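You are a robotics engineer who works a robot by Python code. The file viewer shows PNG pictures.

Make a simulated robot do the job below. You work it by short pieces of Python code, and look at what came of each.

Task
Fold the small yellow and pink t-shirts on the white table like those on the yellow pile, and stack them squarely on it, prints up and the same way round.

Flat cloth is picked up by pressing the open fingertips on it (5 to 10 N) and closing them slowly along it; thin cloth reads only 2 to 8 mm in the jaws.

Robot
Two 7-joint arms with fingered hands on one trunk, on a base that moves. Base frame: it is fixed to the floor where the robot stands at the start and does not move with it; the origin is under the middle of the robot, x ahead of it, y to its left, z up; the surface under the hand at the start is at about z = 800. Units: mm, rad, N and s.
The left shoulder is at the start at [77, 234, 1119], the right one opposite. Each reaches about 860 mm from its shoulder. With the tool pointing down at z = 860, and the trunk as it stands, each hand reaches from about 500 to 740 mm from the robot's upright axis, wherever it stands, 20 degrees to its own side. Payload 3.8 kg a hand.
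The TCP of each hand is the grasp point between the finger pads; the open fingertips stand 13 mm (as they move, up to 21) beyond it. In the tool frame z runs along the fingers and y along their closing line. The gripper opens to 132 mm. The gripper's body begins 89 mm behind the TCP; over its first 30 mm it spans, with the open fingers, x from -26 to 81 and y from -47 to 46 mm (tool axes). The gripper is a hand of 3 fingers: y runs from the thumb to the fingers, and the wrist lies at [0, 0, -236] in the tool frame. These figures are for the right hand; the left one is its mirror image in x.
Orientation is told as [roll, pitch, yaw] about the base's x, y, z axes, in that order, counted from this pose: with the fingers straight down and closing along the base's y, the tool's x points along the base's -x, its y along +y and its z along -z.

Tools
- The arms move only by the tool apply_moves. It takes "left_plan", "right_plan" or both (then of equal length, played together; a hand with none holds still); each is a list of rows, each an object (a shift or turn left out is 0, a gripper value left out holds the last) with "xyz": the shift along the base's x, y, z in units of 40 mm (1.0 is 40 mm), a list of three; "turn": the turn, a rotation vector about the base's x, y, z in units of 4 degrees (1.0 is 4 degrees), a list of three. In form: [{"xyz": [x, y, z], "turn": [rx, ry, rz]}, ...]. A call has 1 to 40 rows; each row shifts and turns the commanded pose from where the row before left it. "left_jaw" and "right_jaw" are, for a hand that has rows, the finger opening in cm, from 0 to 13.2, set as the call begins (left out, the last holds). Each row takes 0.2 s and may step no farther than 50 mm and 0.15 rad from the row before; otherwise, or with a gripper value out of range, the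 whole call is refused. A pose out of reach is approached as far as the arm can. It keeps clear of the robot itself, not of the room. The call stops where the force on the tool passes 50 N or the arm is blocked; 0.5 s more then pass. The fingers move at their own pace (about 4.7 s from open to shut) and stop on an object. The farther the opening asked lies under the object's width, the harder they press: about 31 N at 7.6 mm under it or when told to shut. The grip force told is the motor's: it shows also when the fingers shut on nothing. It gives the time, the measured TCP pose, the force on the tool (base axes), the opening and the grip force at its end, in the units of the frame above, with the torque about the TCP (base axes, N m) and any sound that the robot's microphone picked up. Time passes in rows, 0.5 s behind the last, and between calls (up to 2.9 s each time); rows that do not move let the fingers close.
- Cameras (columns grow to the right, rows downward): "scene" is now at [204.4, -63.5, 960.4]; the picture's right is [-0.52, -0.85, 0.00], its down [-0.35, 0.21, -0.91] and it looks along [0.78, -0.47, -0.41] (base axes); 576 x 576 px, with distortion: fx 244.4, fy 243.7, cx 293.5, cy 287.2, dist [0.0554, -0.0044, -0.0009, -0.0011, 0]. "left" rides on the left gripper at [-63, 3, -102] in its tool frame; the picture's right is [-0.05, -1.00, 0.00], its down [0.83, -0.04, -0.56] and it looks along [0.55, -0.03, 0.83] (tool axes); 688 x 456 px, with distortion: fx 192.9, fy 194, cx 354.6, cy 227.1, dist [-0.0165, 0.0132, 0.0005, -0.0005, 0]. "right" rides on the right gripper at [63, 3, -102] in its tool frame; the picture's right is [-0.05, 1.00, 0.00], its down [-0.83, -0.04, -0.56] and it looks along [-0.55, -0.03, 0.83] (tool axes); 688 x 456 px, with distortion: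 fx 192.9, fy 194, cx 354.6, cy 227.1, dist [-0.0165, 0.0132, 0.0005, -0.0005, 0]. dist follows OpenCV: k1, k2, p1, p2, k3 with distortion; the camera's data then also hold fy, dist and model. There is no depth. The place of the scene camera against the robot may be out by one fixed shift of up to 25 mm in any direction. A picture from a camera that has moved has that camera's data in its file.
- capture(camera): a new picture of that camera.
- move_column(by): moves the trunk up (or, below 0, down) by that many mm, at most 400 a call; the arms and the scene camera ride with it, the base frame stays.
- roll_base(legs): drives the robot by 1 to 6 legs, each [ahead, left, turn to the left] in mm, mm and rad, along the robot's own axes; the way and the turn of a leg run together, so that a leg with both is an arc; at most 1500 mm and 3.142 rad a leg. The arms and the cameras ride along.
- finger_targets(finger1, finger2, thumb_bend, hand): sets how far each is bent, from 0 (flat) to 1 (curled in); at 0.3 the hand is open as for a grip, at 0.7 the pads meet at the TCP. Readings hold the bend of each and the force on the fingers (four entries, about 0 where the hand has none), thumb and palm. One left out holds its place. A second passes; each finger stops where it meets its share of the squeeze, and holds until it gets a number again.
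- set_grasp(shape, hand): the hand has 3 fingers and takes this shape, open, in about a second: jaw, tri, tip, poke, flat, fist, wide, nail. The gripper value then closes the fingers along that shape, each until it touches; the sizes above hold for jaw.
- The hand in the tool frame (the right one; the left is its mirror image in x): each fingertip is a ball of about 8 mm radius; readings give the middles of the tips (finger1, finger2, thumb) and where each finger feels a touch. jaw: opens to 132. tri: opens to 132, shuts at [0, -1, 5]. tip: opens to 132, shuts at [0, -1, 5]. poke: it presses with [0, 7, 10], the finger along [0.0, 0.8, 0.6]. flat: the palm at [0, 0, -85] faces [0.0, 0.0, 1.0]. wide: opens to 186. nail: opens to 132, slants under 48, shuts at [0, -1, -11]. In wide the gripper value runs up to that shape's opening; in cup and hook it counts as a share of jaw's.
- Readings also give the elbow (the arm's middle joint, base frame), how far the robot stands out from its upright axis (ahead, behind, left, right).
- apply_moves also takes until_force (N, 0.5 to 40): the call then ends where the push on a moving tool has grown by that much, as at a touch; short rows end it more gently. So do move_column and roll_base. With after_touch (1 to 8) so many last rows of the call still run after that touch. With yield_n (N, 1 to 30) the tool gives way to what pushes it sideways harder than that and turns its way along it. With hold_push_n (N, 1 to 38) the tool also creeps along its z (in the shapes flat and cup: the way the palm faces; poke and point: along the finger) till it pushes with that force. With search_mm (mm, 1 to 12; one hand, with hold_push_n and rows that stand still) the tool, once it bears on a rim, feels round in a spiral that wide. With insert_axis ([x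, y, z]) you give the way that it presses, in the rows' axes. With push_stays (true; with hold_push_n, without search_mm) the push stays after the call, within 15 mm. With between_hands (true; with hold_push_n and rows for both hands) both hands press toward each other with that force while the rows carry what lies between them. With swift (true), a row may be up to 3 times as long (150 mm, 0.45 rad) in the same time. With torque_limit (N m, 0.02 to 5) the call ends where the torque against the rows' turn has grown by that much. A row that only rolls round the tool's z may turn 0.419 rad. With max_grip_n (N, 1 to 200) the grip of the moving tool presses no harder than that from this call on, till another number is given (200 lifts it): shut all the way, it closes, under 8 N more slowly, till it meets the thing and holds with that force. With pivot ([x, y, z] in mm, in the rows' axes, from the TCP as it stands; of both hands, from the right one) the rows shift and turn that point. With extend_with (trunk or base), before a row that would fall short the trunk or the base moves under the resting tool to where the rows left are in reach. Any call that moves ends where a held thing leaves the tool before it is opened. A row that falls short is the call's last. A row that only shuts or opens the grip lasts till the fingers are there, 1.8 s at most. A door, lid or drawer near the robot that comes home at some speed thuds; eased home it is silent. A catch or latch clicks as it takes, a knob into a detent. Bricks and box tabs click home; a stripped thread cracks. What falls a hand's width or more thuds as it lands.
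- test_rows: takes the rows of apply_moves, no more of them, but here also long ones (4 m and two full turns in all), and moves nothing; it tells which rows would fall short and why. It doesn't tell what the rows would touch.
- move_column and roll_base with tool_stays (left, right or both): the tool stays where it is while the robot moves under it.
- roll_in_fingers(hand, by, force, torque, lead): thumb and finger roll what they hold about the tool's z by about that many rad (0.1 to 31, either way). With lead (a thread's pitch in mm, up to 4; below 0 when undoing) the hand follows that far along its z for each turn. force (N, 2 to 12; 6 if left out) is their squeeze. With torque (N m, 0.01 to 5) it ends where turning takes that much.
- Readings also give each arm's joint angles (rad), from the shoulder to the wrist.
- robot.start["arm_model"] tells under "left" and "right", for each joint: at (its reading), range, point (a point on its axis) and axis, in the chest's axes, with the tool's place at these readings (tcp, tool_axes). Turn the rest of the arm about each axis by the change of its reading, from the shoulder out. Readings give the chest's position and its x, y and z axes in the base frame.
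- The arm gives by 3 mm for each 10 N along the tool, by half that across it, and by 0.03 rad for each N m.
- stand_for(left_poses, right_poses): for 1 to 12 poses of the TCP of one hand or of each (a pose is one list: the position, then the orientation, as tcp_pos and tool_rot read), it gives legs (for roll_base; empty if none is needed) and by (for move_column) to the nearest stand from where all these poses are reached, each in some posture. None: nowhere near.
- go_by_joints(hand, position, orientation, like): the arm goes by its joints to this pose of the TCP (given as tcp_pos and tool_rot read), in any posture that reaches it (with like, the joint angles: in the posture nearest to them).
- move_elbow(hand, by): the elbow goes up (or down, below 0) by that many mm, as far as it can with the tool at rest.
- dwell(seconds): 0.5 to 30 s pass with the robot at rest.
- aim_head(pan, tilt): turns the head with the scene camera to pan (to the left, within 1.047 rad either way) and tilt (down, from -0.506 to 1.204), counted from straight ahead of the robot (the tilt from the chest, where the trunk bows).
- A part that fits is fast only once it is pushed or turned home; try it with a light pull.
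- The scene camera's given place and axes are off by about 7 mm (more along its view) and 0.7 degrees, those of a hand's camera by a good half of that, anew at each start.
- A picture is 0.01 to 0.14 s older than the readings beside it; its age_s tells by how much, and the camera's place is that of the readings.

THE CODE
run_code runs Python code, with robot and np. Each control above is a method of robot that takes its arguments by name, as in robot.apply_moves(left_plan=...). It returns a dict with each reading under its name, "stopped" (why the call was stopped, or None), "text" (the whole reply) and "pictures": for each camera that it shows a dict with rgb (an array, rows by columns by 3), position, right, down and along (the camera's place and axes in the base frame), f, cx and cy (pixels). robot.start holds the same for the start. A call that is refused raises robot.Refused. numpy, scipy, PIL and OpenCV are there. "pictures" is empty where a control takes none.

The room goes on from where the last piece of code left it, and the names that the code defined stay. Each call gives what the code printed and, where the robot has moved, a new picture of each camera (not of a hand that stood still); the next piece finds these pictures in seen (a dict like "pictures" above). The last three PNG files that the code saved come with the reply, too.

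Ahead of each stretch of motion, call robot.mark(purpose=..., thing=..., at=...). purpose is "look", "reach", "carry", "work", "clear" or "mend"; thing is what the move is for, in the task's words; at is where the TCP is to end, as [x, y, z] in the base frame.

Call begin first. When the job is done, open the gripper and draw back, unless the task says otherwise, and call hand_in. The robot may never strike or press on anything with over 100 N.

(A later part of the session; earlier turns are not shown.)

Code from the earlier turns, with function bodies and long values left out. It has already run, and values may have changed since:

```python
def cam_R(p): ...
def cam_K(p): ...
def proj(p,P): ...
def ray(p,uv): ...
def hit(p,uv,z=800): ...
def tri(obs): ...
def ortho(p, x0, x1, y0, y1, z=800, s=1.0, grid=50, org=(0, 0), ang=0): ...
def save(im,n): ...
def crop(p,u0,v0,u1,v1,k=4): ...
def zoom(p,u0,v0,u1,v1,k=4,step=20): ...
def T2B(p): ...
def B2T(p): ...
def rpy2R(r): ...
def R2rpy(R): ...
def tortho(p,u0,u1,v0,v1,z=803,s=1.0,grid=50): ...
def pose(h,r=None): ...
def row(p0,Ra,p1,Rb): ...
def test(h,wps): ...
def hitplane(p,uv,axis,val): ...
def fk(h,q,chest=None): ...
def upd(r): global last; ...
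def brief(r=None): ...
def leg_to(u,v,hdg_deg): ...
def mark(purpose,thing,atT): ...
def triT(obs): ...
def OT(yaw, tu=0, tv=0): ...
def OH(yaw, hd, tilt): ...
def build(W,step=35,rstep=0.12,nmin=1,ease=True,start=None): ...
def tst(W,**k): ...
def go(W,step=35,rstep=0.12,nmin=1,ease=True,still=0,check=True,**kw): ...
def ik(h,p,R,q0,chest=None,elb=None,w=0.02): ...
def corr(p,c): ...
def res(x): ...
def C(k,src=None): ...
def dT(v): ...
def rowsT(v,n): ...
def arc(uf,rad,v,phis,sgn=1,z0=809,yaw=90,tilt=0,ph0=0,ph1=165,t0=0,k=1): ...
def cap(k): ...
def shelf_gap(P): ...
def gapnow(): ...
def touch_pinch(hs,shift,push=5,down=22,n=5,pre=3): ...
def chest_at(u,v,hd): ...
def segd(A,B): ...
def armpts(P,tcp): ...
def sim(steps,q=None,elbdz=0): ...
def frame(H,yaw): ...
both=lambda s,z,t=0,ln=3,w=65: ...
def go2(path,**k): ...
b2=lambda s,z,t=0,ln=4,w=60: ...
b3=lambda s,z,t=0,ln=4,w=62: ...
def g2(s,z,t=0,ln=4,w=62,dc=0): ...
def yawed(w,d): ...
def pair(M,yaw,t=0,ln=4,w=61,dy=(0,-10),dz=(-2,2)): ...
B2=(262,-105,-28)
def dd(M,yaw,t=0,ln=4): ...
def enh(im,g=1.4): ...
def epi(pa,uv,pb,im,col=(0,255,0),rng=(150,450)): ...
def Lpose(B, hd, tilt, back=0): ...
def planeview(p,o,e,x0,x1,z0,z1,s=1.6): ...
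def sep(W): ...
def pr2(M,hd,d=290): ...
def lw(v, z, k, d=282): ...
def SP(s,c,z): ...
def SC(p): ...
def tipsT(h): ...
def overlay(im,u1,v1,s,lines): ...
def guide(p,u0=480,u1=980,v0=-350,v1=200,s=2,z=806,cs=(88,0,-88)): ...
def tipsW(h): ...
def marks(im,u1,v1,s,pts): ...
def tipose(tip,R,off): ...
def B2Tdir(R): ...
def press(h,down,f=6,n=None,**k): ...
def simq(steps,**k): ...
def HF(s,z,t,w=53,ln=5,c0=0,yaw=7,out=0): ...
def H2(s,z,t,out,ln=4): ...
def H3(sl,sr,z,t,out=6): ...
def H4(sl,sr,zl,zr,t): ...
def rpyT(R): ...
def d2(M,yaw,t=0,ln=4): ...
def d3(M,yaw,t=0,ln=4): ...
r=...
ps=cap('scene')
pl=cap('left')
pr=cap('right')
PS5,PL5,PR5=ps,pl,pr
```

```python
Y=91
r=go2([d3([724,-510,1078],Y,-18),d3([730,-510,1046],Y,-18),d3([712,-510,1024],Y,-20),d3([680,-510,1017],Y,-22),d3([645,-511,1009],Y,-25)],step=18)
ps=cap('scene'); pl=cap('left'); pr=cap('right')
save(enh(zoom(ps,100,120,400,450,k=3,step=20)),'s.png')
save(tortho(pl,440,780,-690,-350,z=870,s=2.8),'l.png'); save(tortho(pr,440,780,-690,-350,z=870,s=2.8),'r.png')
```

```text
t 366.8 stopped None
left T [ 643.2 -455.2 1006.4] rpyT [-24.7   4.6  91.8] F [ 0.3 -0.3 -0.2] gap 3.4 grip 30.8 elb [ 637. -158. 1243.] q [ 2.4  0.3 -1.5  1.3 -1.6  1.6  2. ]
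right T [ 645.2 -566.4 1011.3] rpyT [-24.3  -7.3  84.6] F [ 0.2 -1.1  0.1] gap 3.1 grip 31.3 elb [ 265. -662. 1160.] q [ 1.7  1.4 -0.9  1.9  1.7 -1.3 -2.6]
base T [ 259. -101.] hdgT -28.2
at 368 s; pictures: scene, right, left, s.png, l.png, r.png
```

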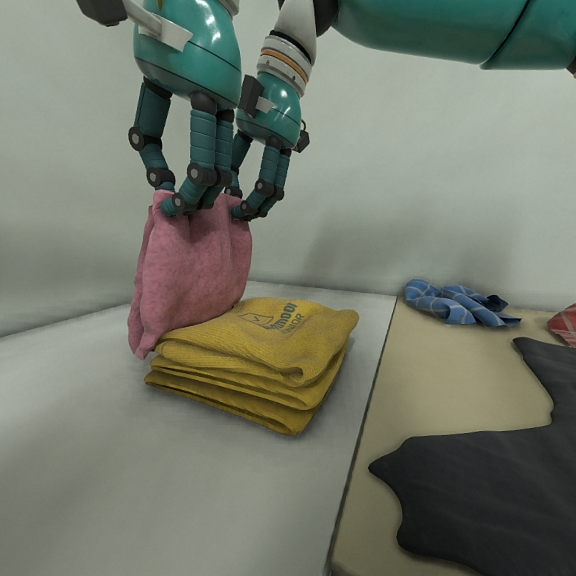

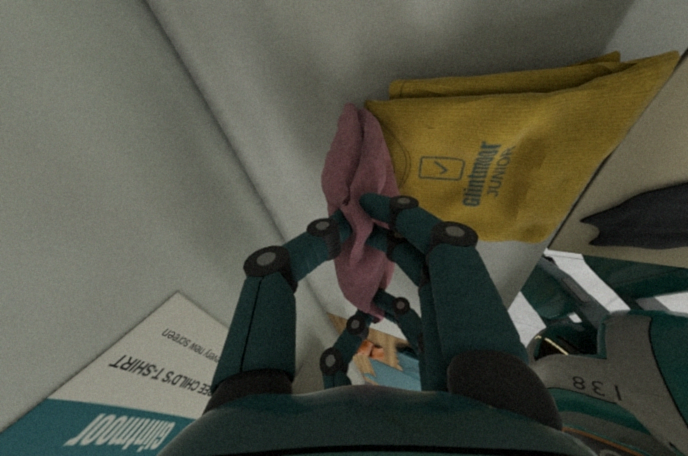

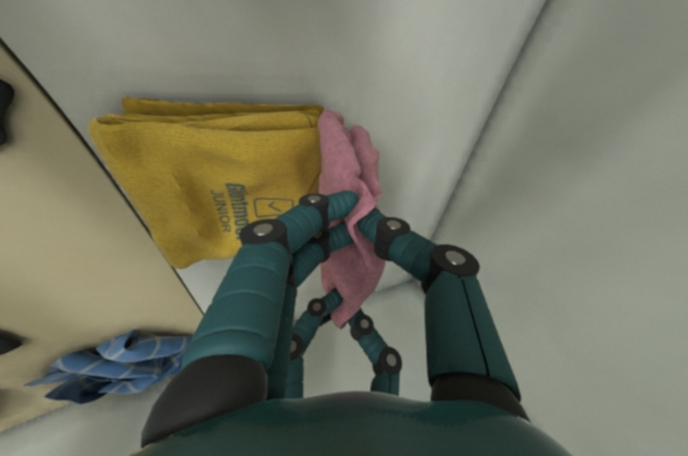

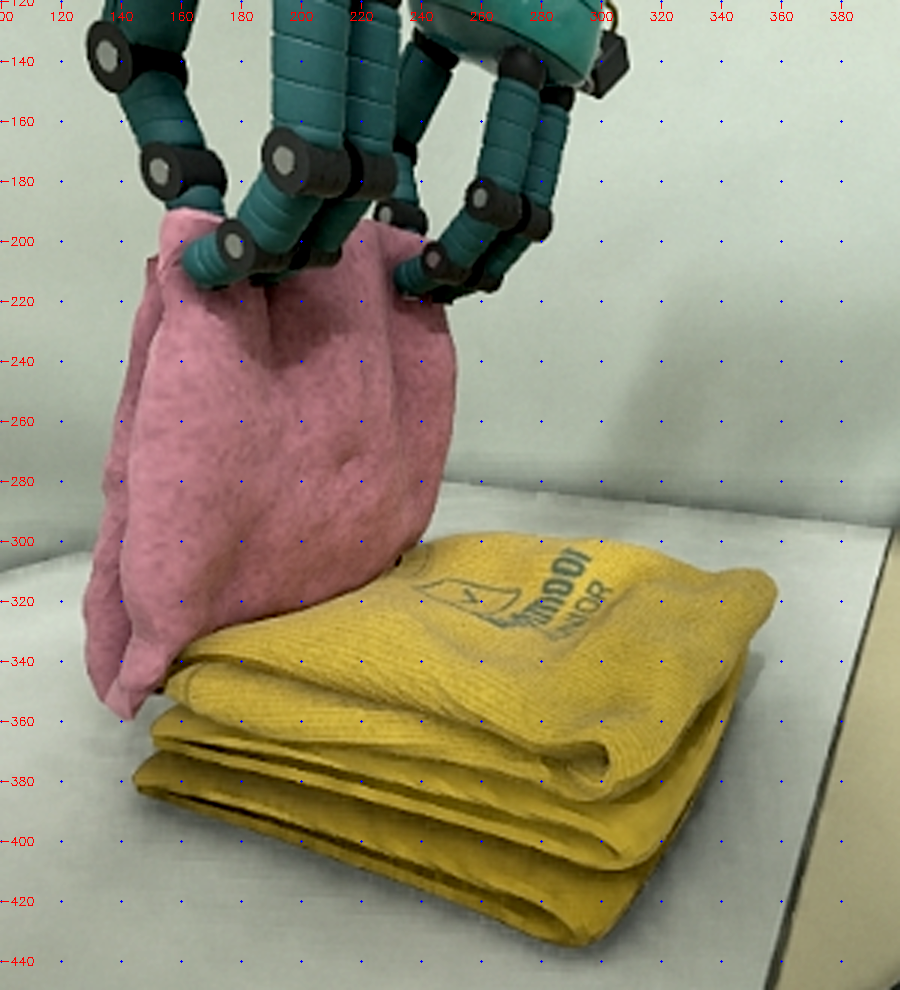

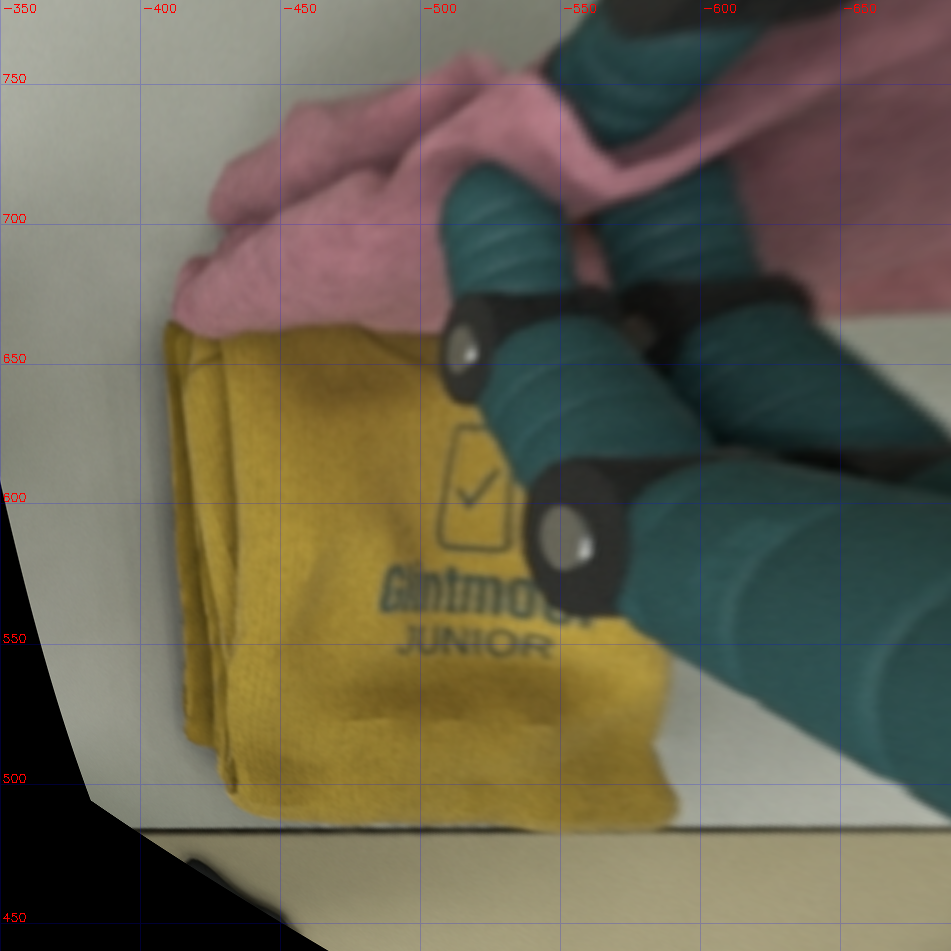

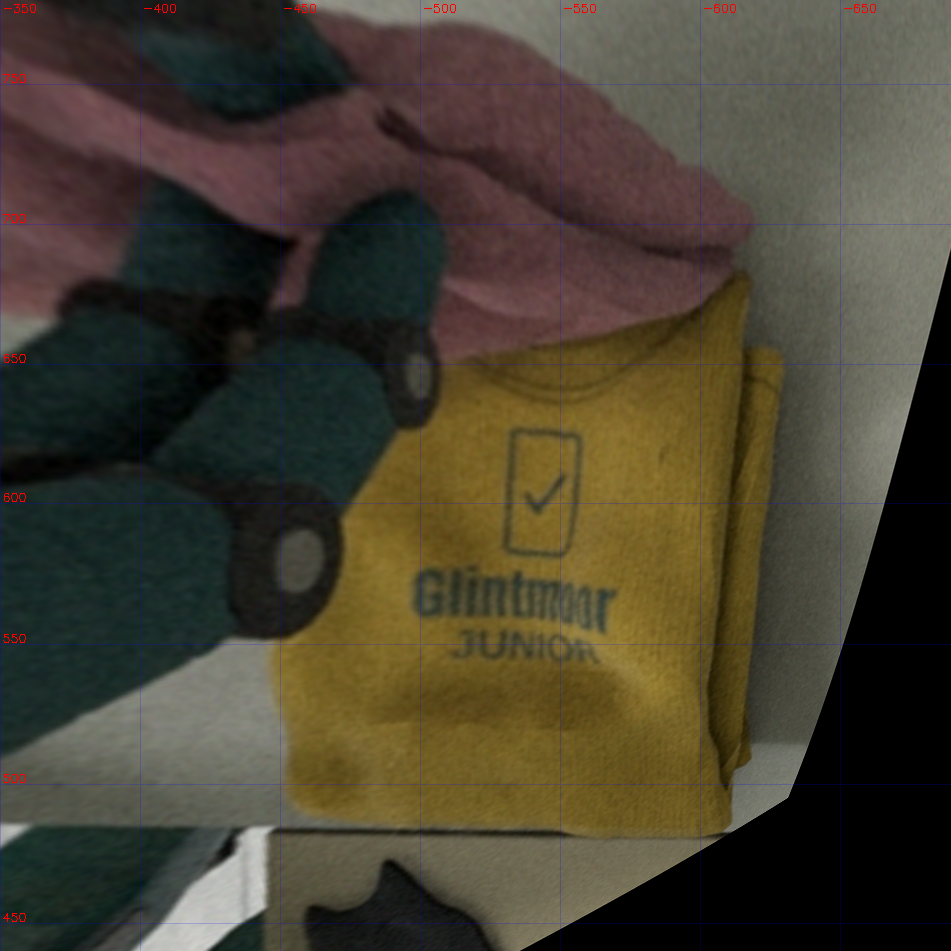

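```python
r=go2([d3([620,-512,1008],Y,-27),d3([586,-514,990],Y,-30),d3([556,-516,960],Y,-32),d3([532,-518,932],Y,-34)],step=15)
ps=cap('scene'); pl=cap('left'); pr=cap('right')
save(enh(zoom(ps,100,180,420,450,k=4,step=20)),'s.png')
save(tortho(pl,440,780,-690,-350,z=870,s=2.8),'l.png'); save(tortho(pr,440,780,-690,-350,z=870,s=2.8),'r.png')
```

```text
t 370.5 stopped None
left T [ 531.8 -462.8  929.8] rpyT [-34.    5.2  91.7] F [ 0.3 -0.4  0.2] gap 3.4 grip 30.6 elb [ 564. -216. 1214.] q [ 2.4 -0.  -1.6  1.4 -1.6  1.6  2.4]
right T [ 533.2 -573.3  934.6] rpyT [-33.5  -8.   85.5] F [ 0.8 -1.5  0.2] gap 3.1 grip 30.5 elb [ 115. -638. 1203.] q [ 1.3  1.9 -1.   2.3  1.6 -0.7 -2.7]
base T [ 259. -101.] hdgT -28.2
at 372 s; pictures: scene, right, left, s.png, l.png, r.png
```

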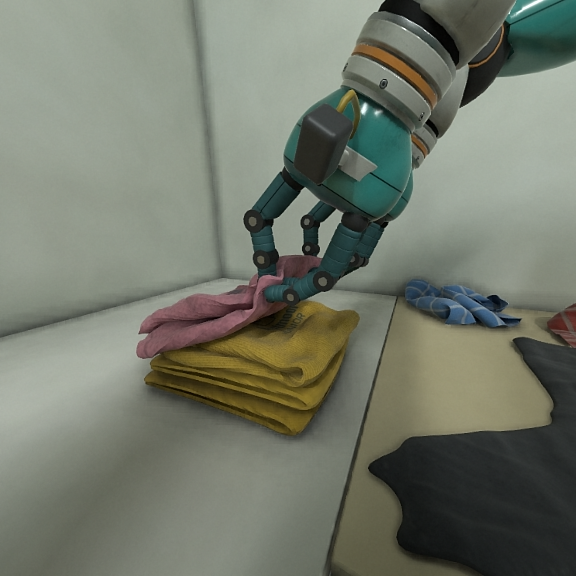

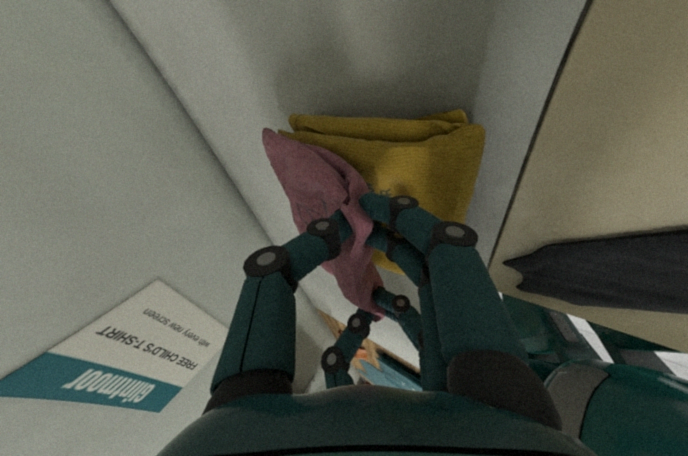

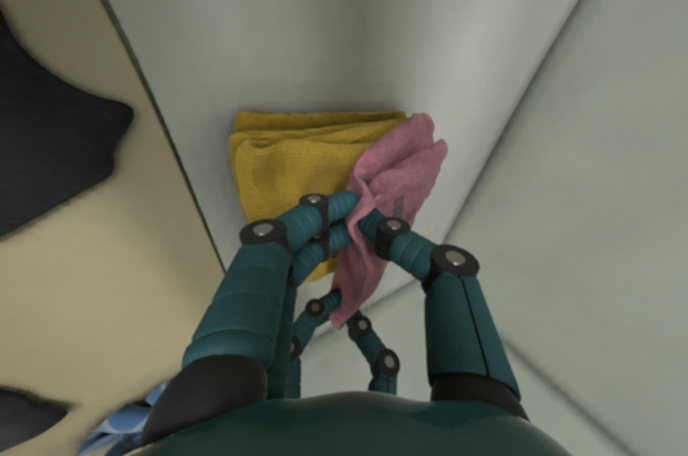

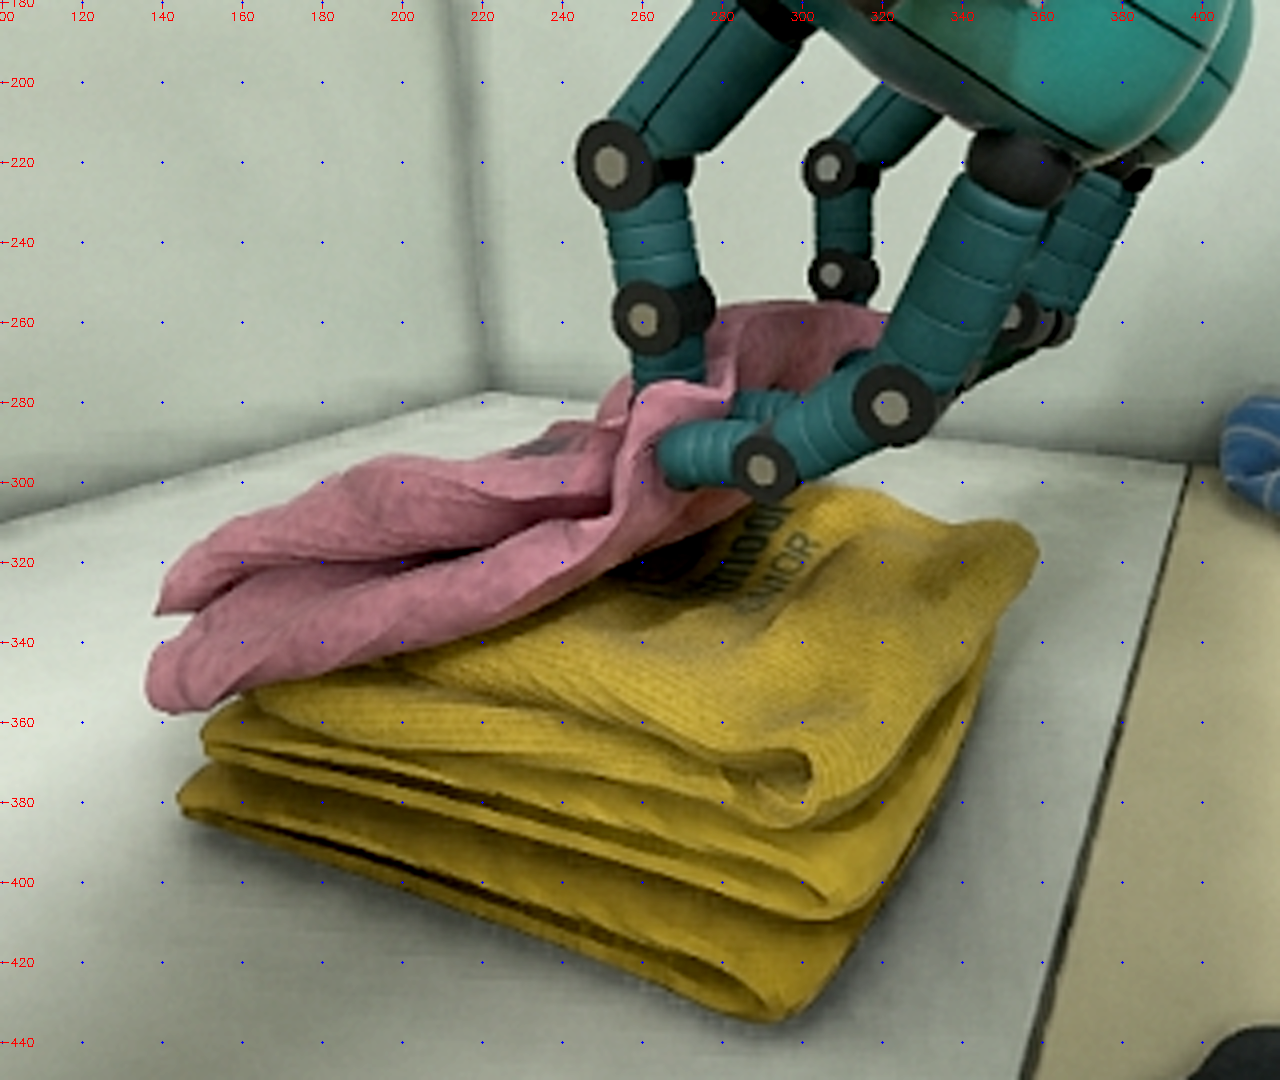

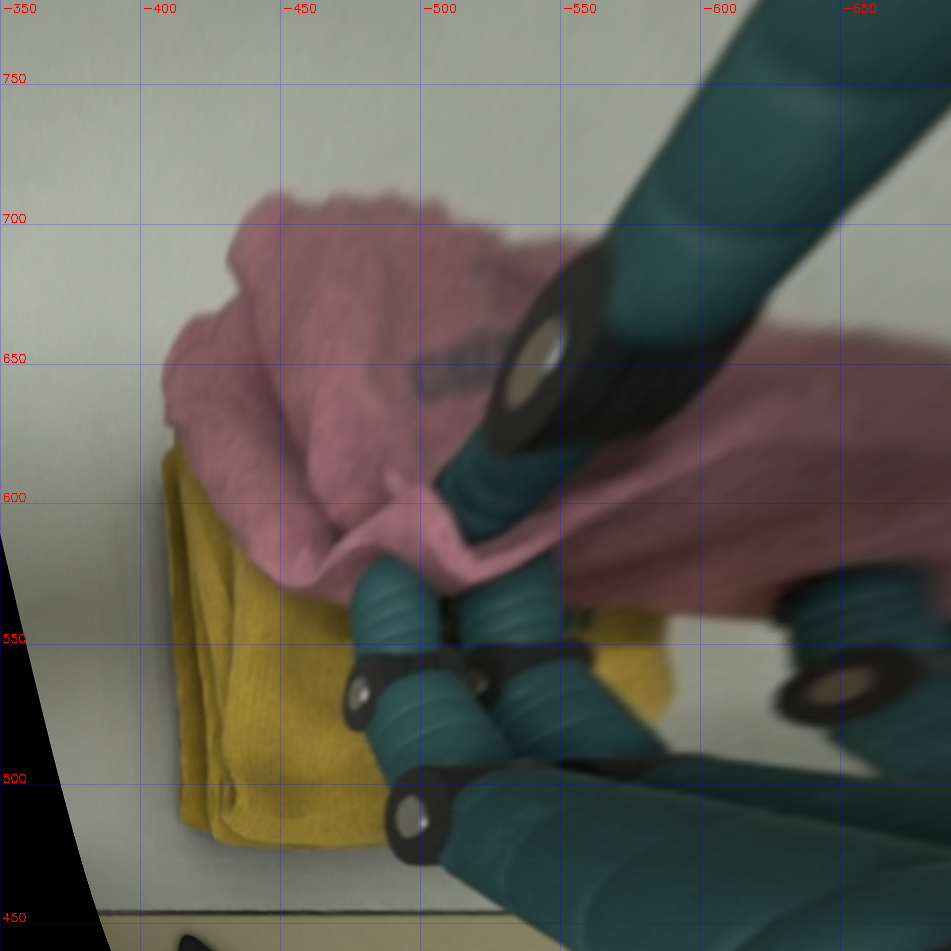

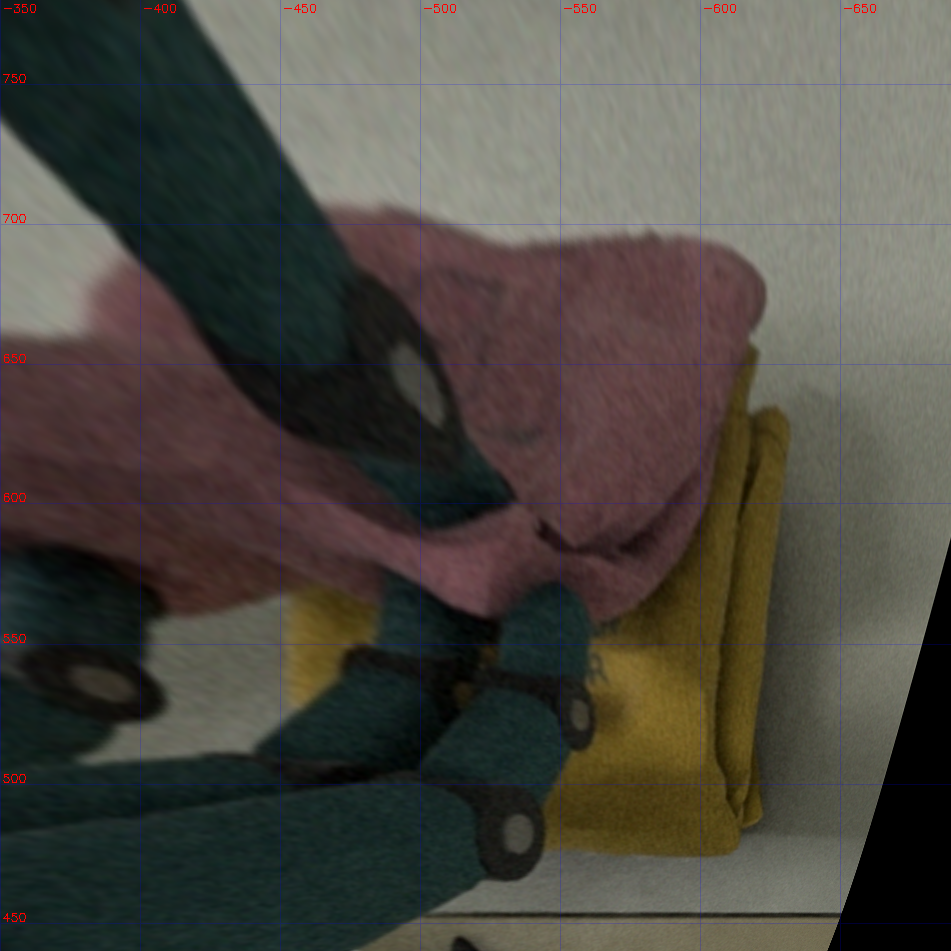

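```python
r=go2([d3([513,-519,906],Y,-36),d3([495,-520,885],Y,-37)],step=12)
ps=cap('scene'); pl=cap('left'); pr=cap('right')
save(enh(zoom(ps,100,220,420,450,k=4,step=20)),'s.png')
save(tortho(pl,440,780,-690,-350,z=875,s=2.8),'l.png'); save(tortho(pr,440,780,-690,-350,z=875,s=2.8),'r.png')
```

```text
t 375.1 stopped None
left T [ 494.2 -464.6  882.6] rpyT [-36.7   4.9  91.3] F [ 0.4 -0.4  0.4] gap 3.4 grip 31.1 elb [ 528. -237. 1183.] q [ 2.4 -0.2 -1.6  1.3 -1.7  1.6  2.5]
right T [ 496.3 -575.5  887.2] rpyT [-36.1  -8.9  85.8] F [ 0.8 -1.6  0.5] gap 3.1 grip 31.2 elb [  94. -624. 1219.] q [ 1.1  2.  -1.1  2.4  1.5 -0.4 -2.7]
base T [ 259. -101.] hdgT -28.2
at 377 s; pictures: scene, right, left, s.png, l.png, r.png
```

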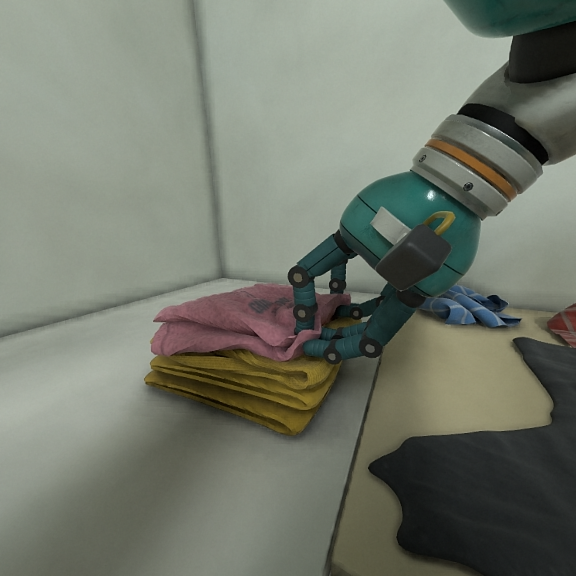

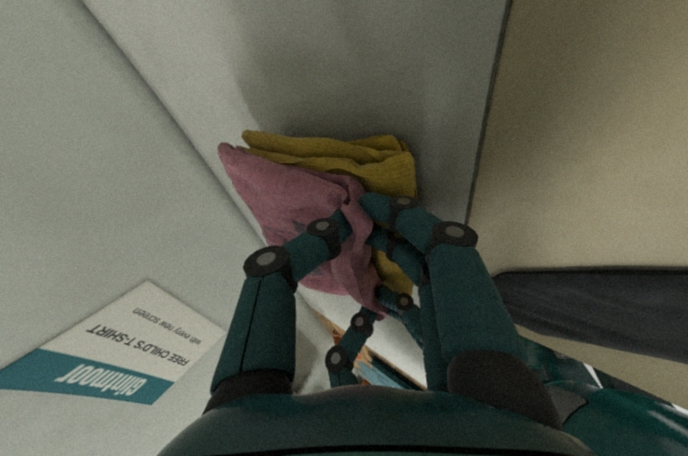

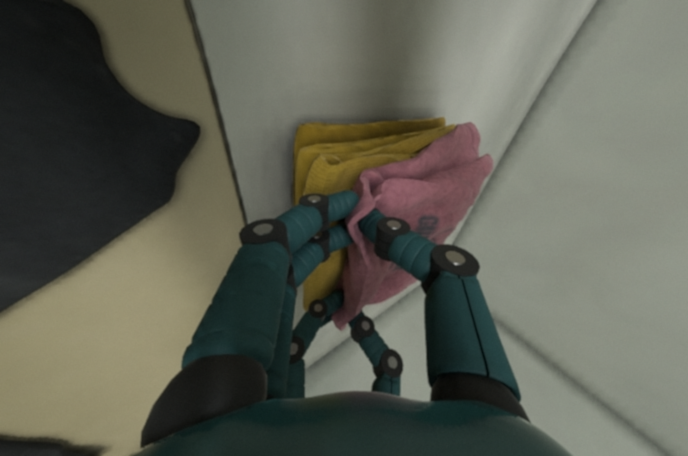

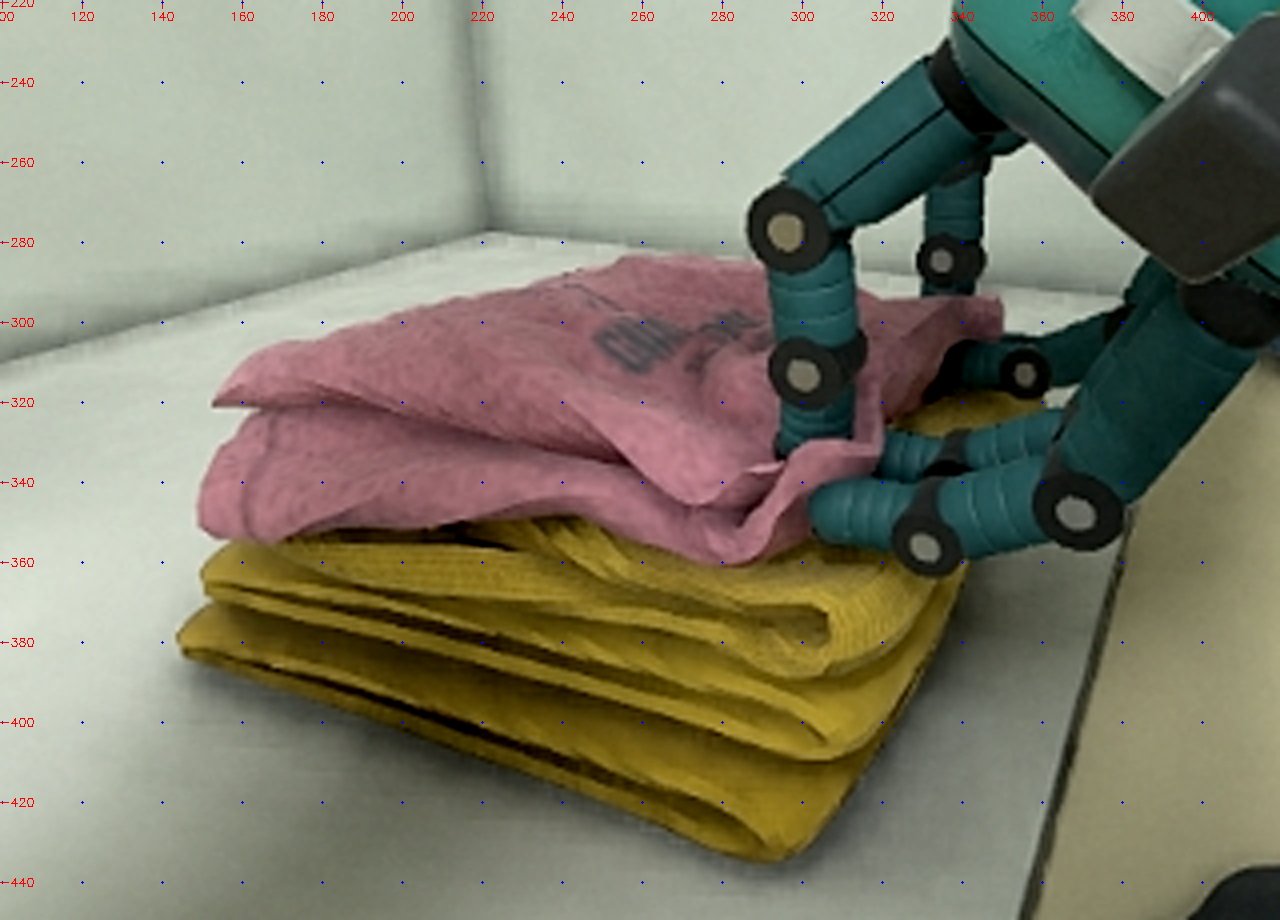

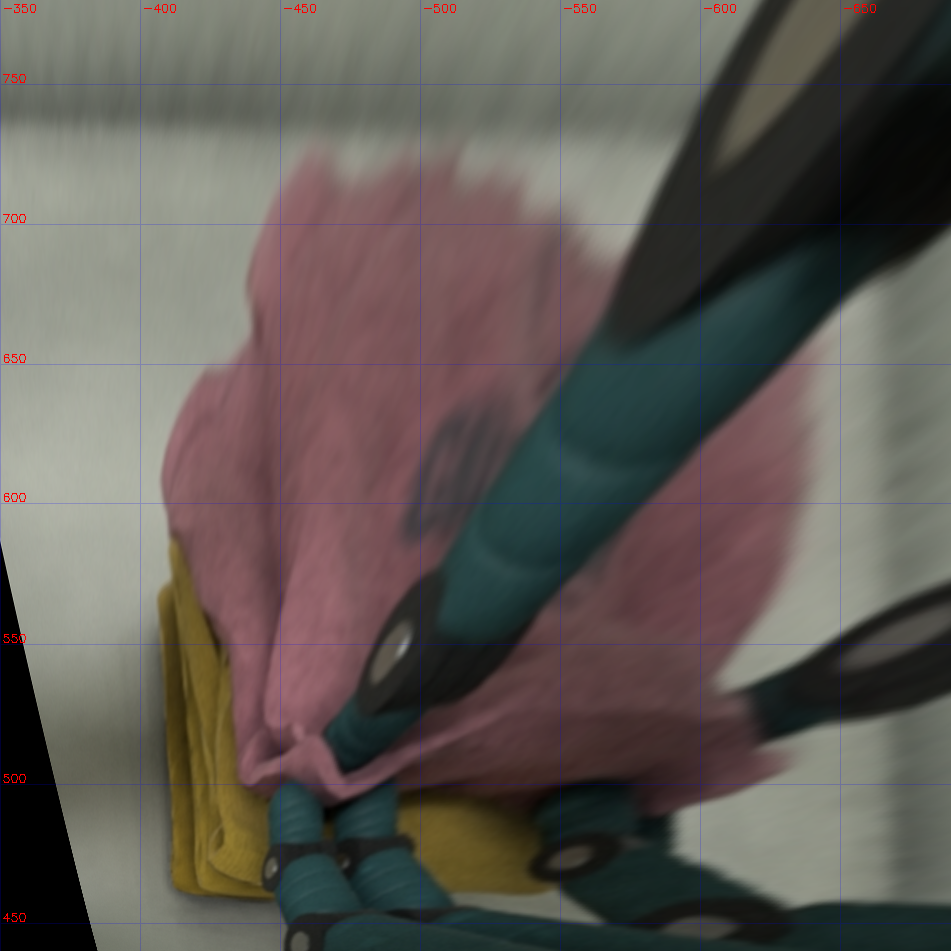

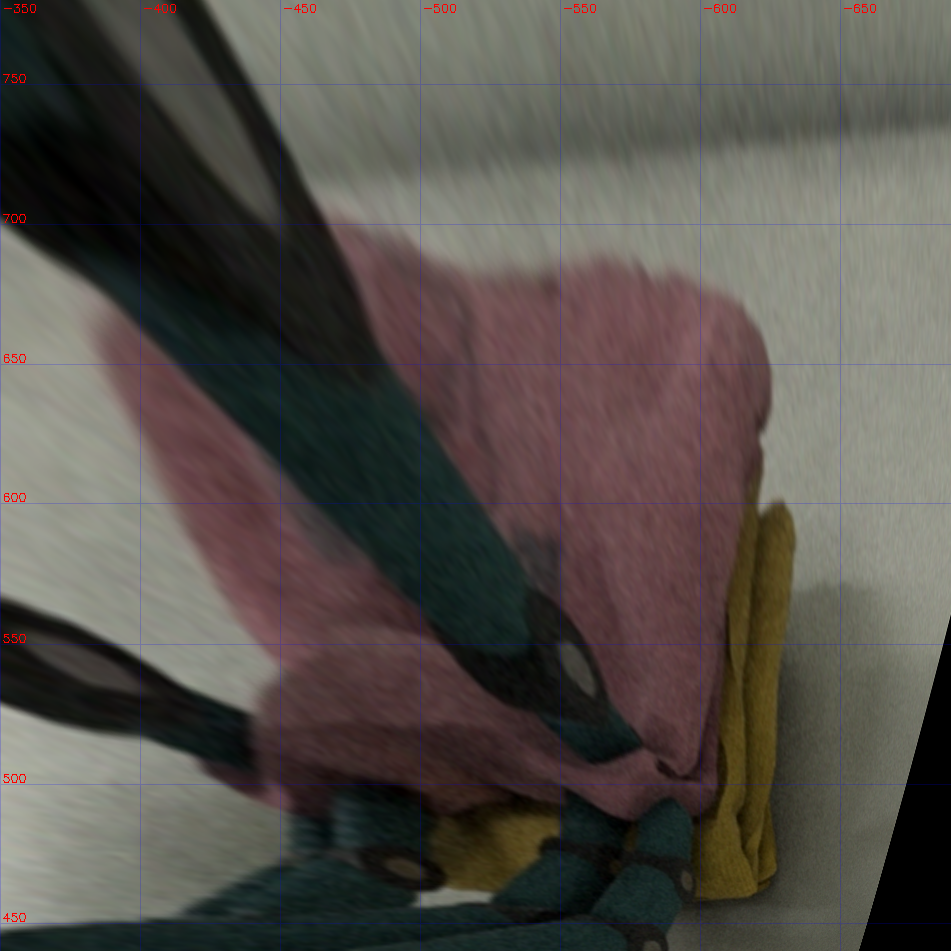

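```python
mark('clear','pink t-shirt',[520,-520,995])
r=go2([d3([485,-520,898],Y,-37)],nmin=5,ease=False,left_jaw=3.4,right_jaw=3.4)
r=go2([d3([471,-520,906],Y,-36),d3([466,-520,943],Y,-30),d3([520,-520,995],Y,-15)],step=20)
ps=cap('scene'); pl=cap('left'); pr=cap('right')
save(enh(zoom(ps,100,220,420,450,k=4,step=20)),'s.png')
save(tortho(pl,440,780,-690,-350,z=885,s=2.8),'l.png'); save(tortho(pr,440,780,-690,-350,z=885,s=2.8),'r.png')
```

```text
t 378.8 stopped None
left T [ 483.3 -464.1  895. ] rpyT [-37.2   4.7  91.3] F [ 0.  -0.6  0.3] gap 34.0 grip 0.0 elb [ 520. -238. 1189.] q [ 2.4 -0.2 -1.6  1.3 -1.6  1.6  2.5]
right T [ 485.8 -575.7  901. ] rpyT [-36.3  -8.4  85.9] F [ 0.4 -1.4  0.3] gap 35.1 grip 0.0 elb [  83. -613. 1234.] q [ 1.1  2.1 -1.1  2.4  1.6 -0.4 -2.8]
base T [ 259. -101.] hdgT -28.2
t 381.4 stopped None
left T [ 519.5 -464.6  992.6] rpyT [-14.9   4.6  92.7] F [ 0.5 -0.2 -0.2] gap 33.9 grip 0.1 elb [ 606. -190. 1227.] q [ 2.4  0.1 -1.4  1.3 -1.5  1.6  2.2]
right T [ 521.  -575.1  997.5] rpyT [-14.8  -6.   83.9] F [ 0.3 -0.5  0.1] gap 34.6 grip 0.0 elb [ 170. -658. 1180.] q [ 1.5  1.7 -0.8  2.1  1.9 -1.4 -2.7]
base T [ 259. -101.] hdgT -28.2
at 381 s; pictures: scene, right, left, s.png, l.png, r.png
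```

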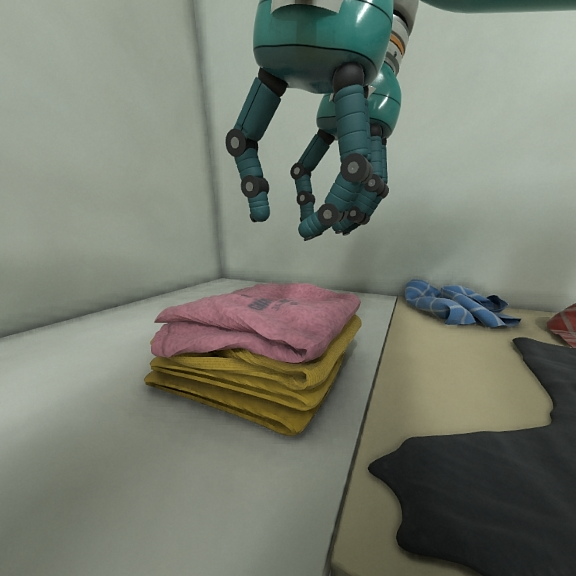

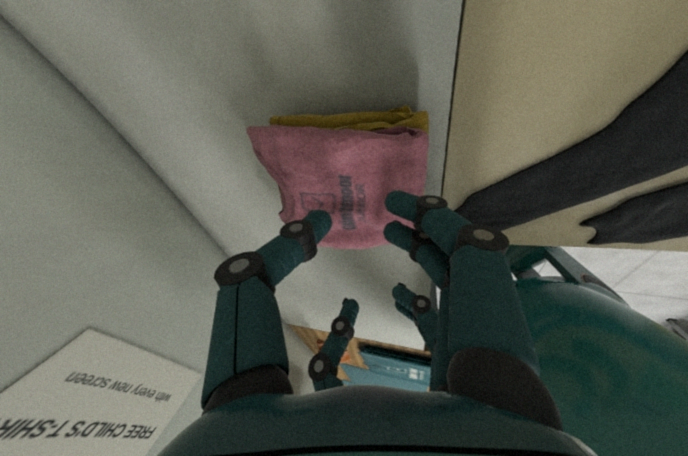

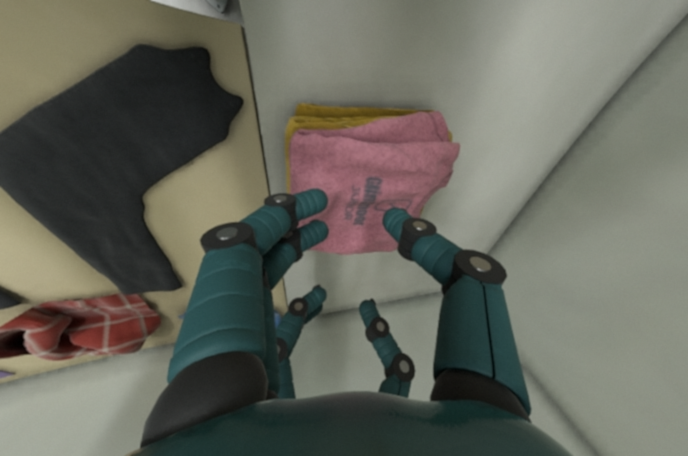

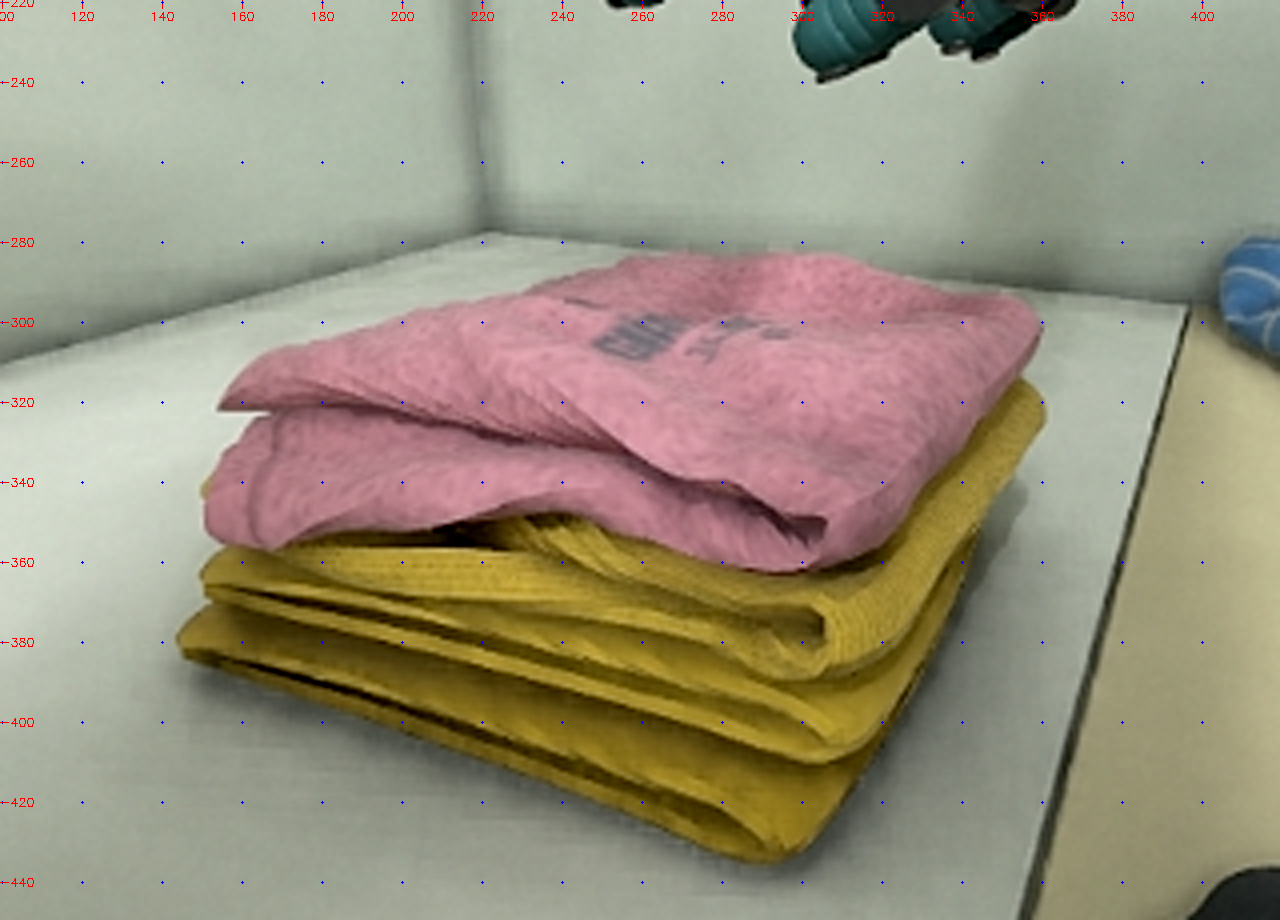

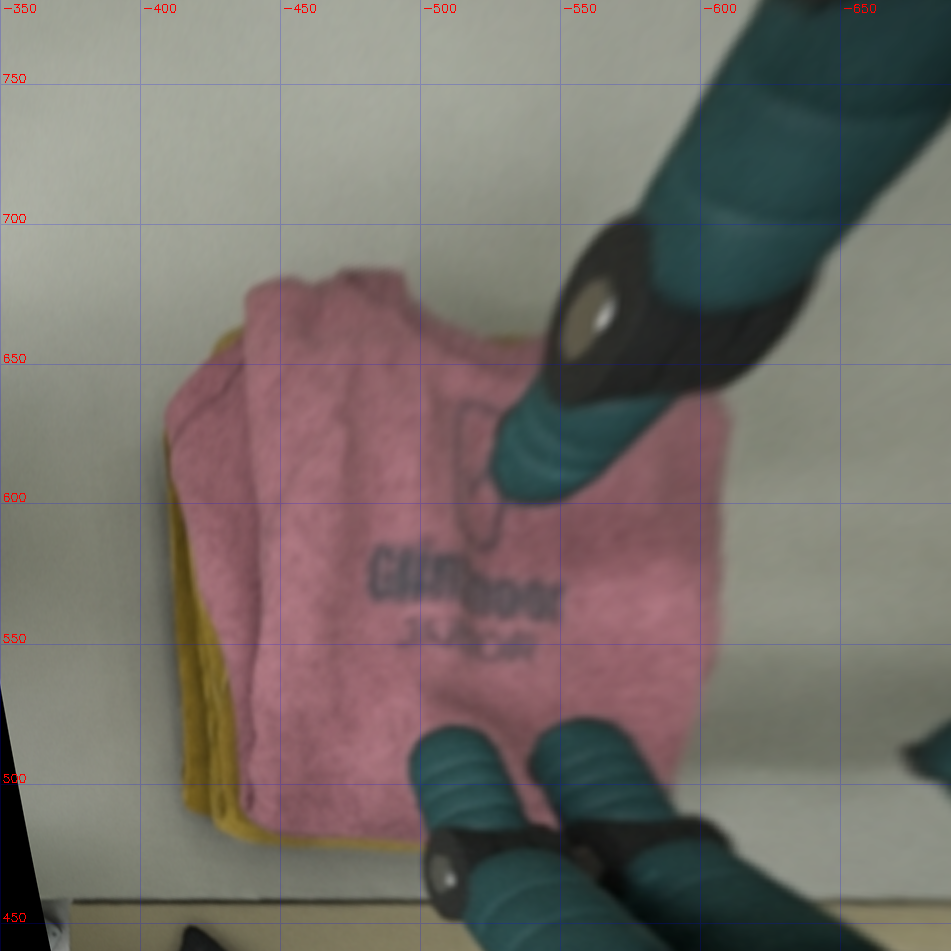

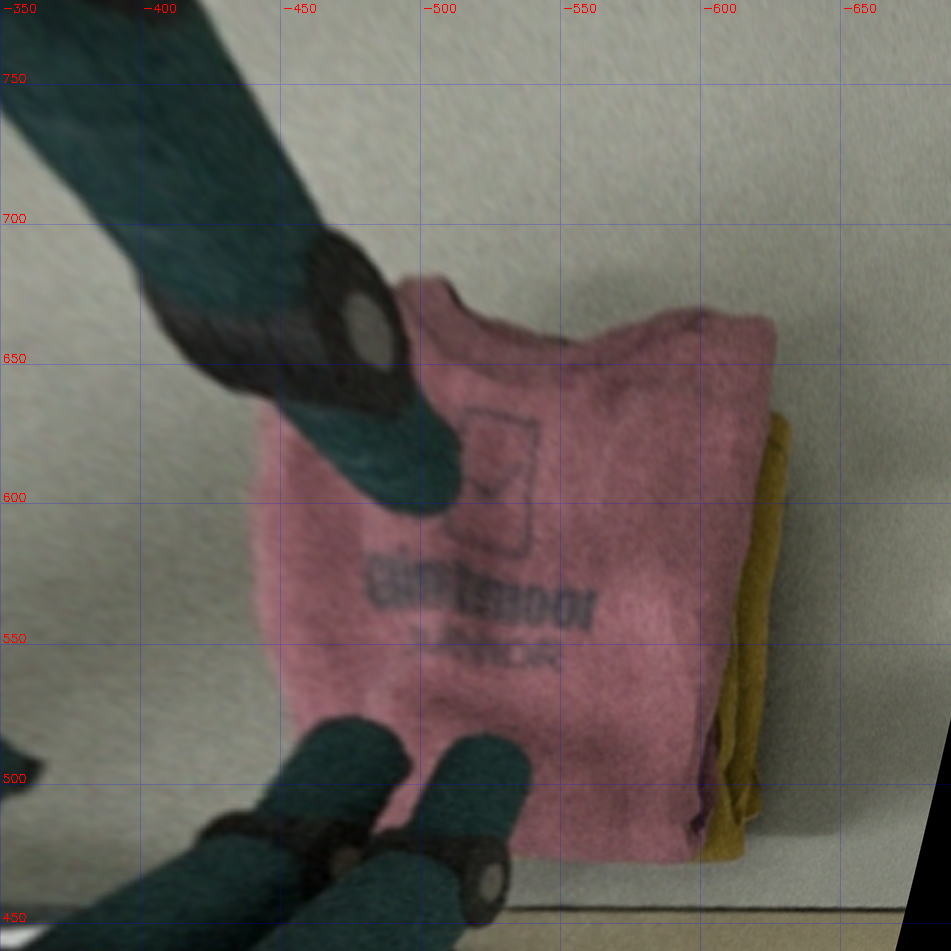

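```python
PS6,PL6,PR6=ps,pl,pr
save(enh(zoom(pl,275,90,475,265,k=5.5,step=10)) if False else enh(zoom(pl,275,90,475,265,k=6,step=10)),'l.png'); save(enh(zoom(pr,235,95,445,260,k=6,step=10)),'r.png')
```

```text
at 381 s; pictures: l.png, r.png
```

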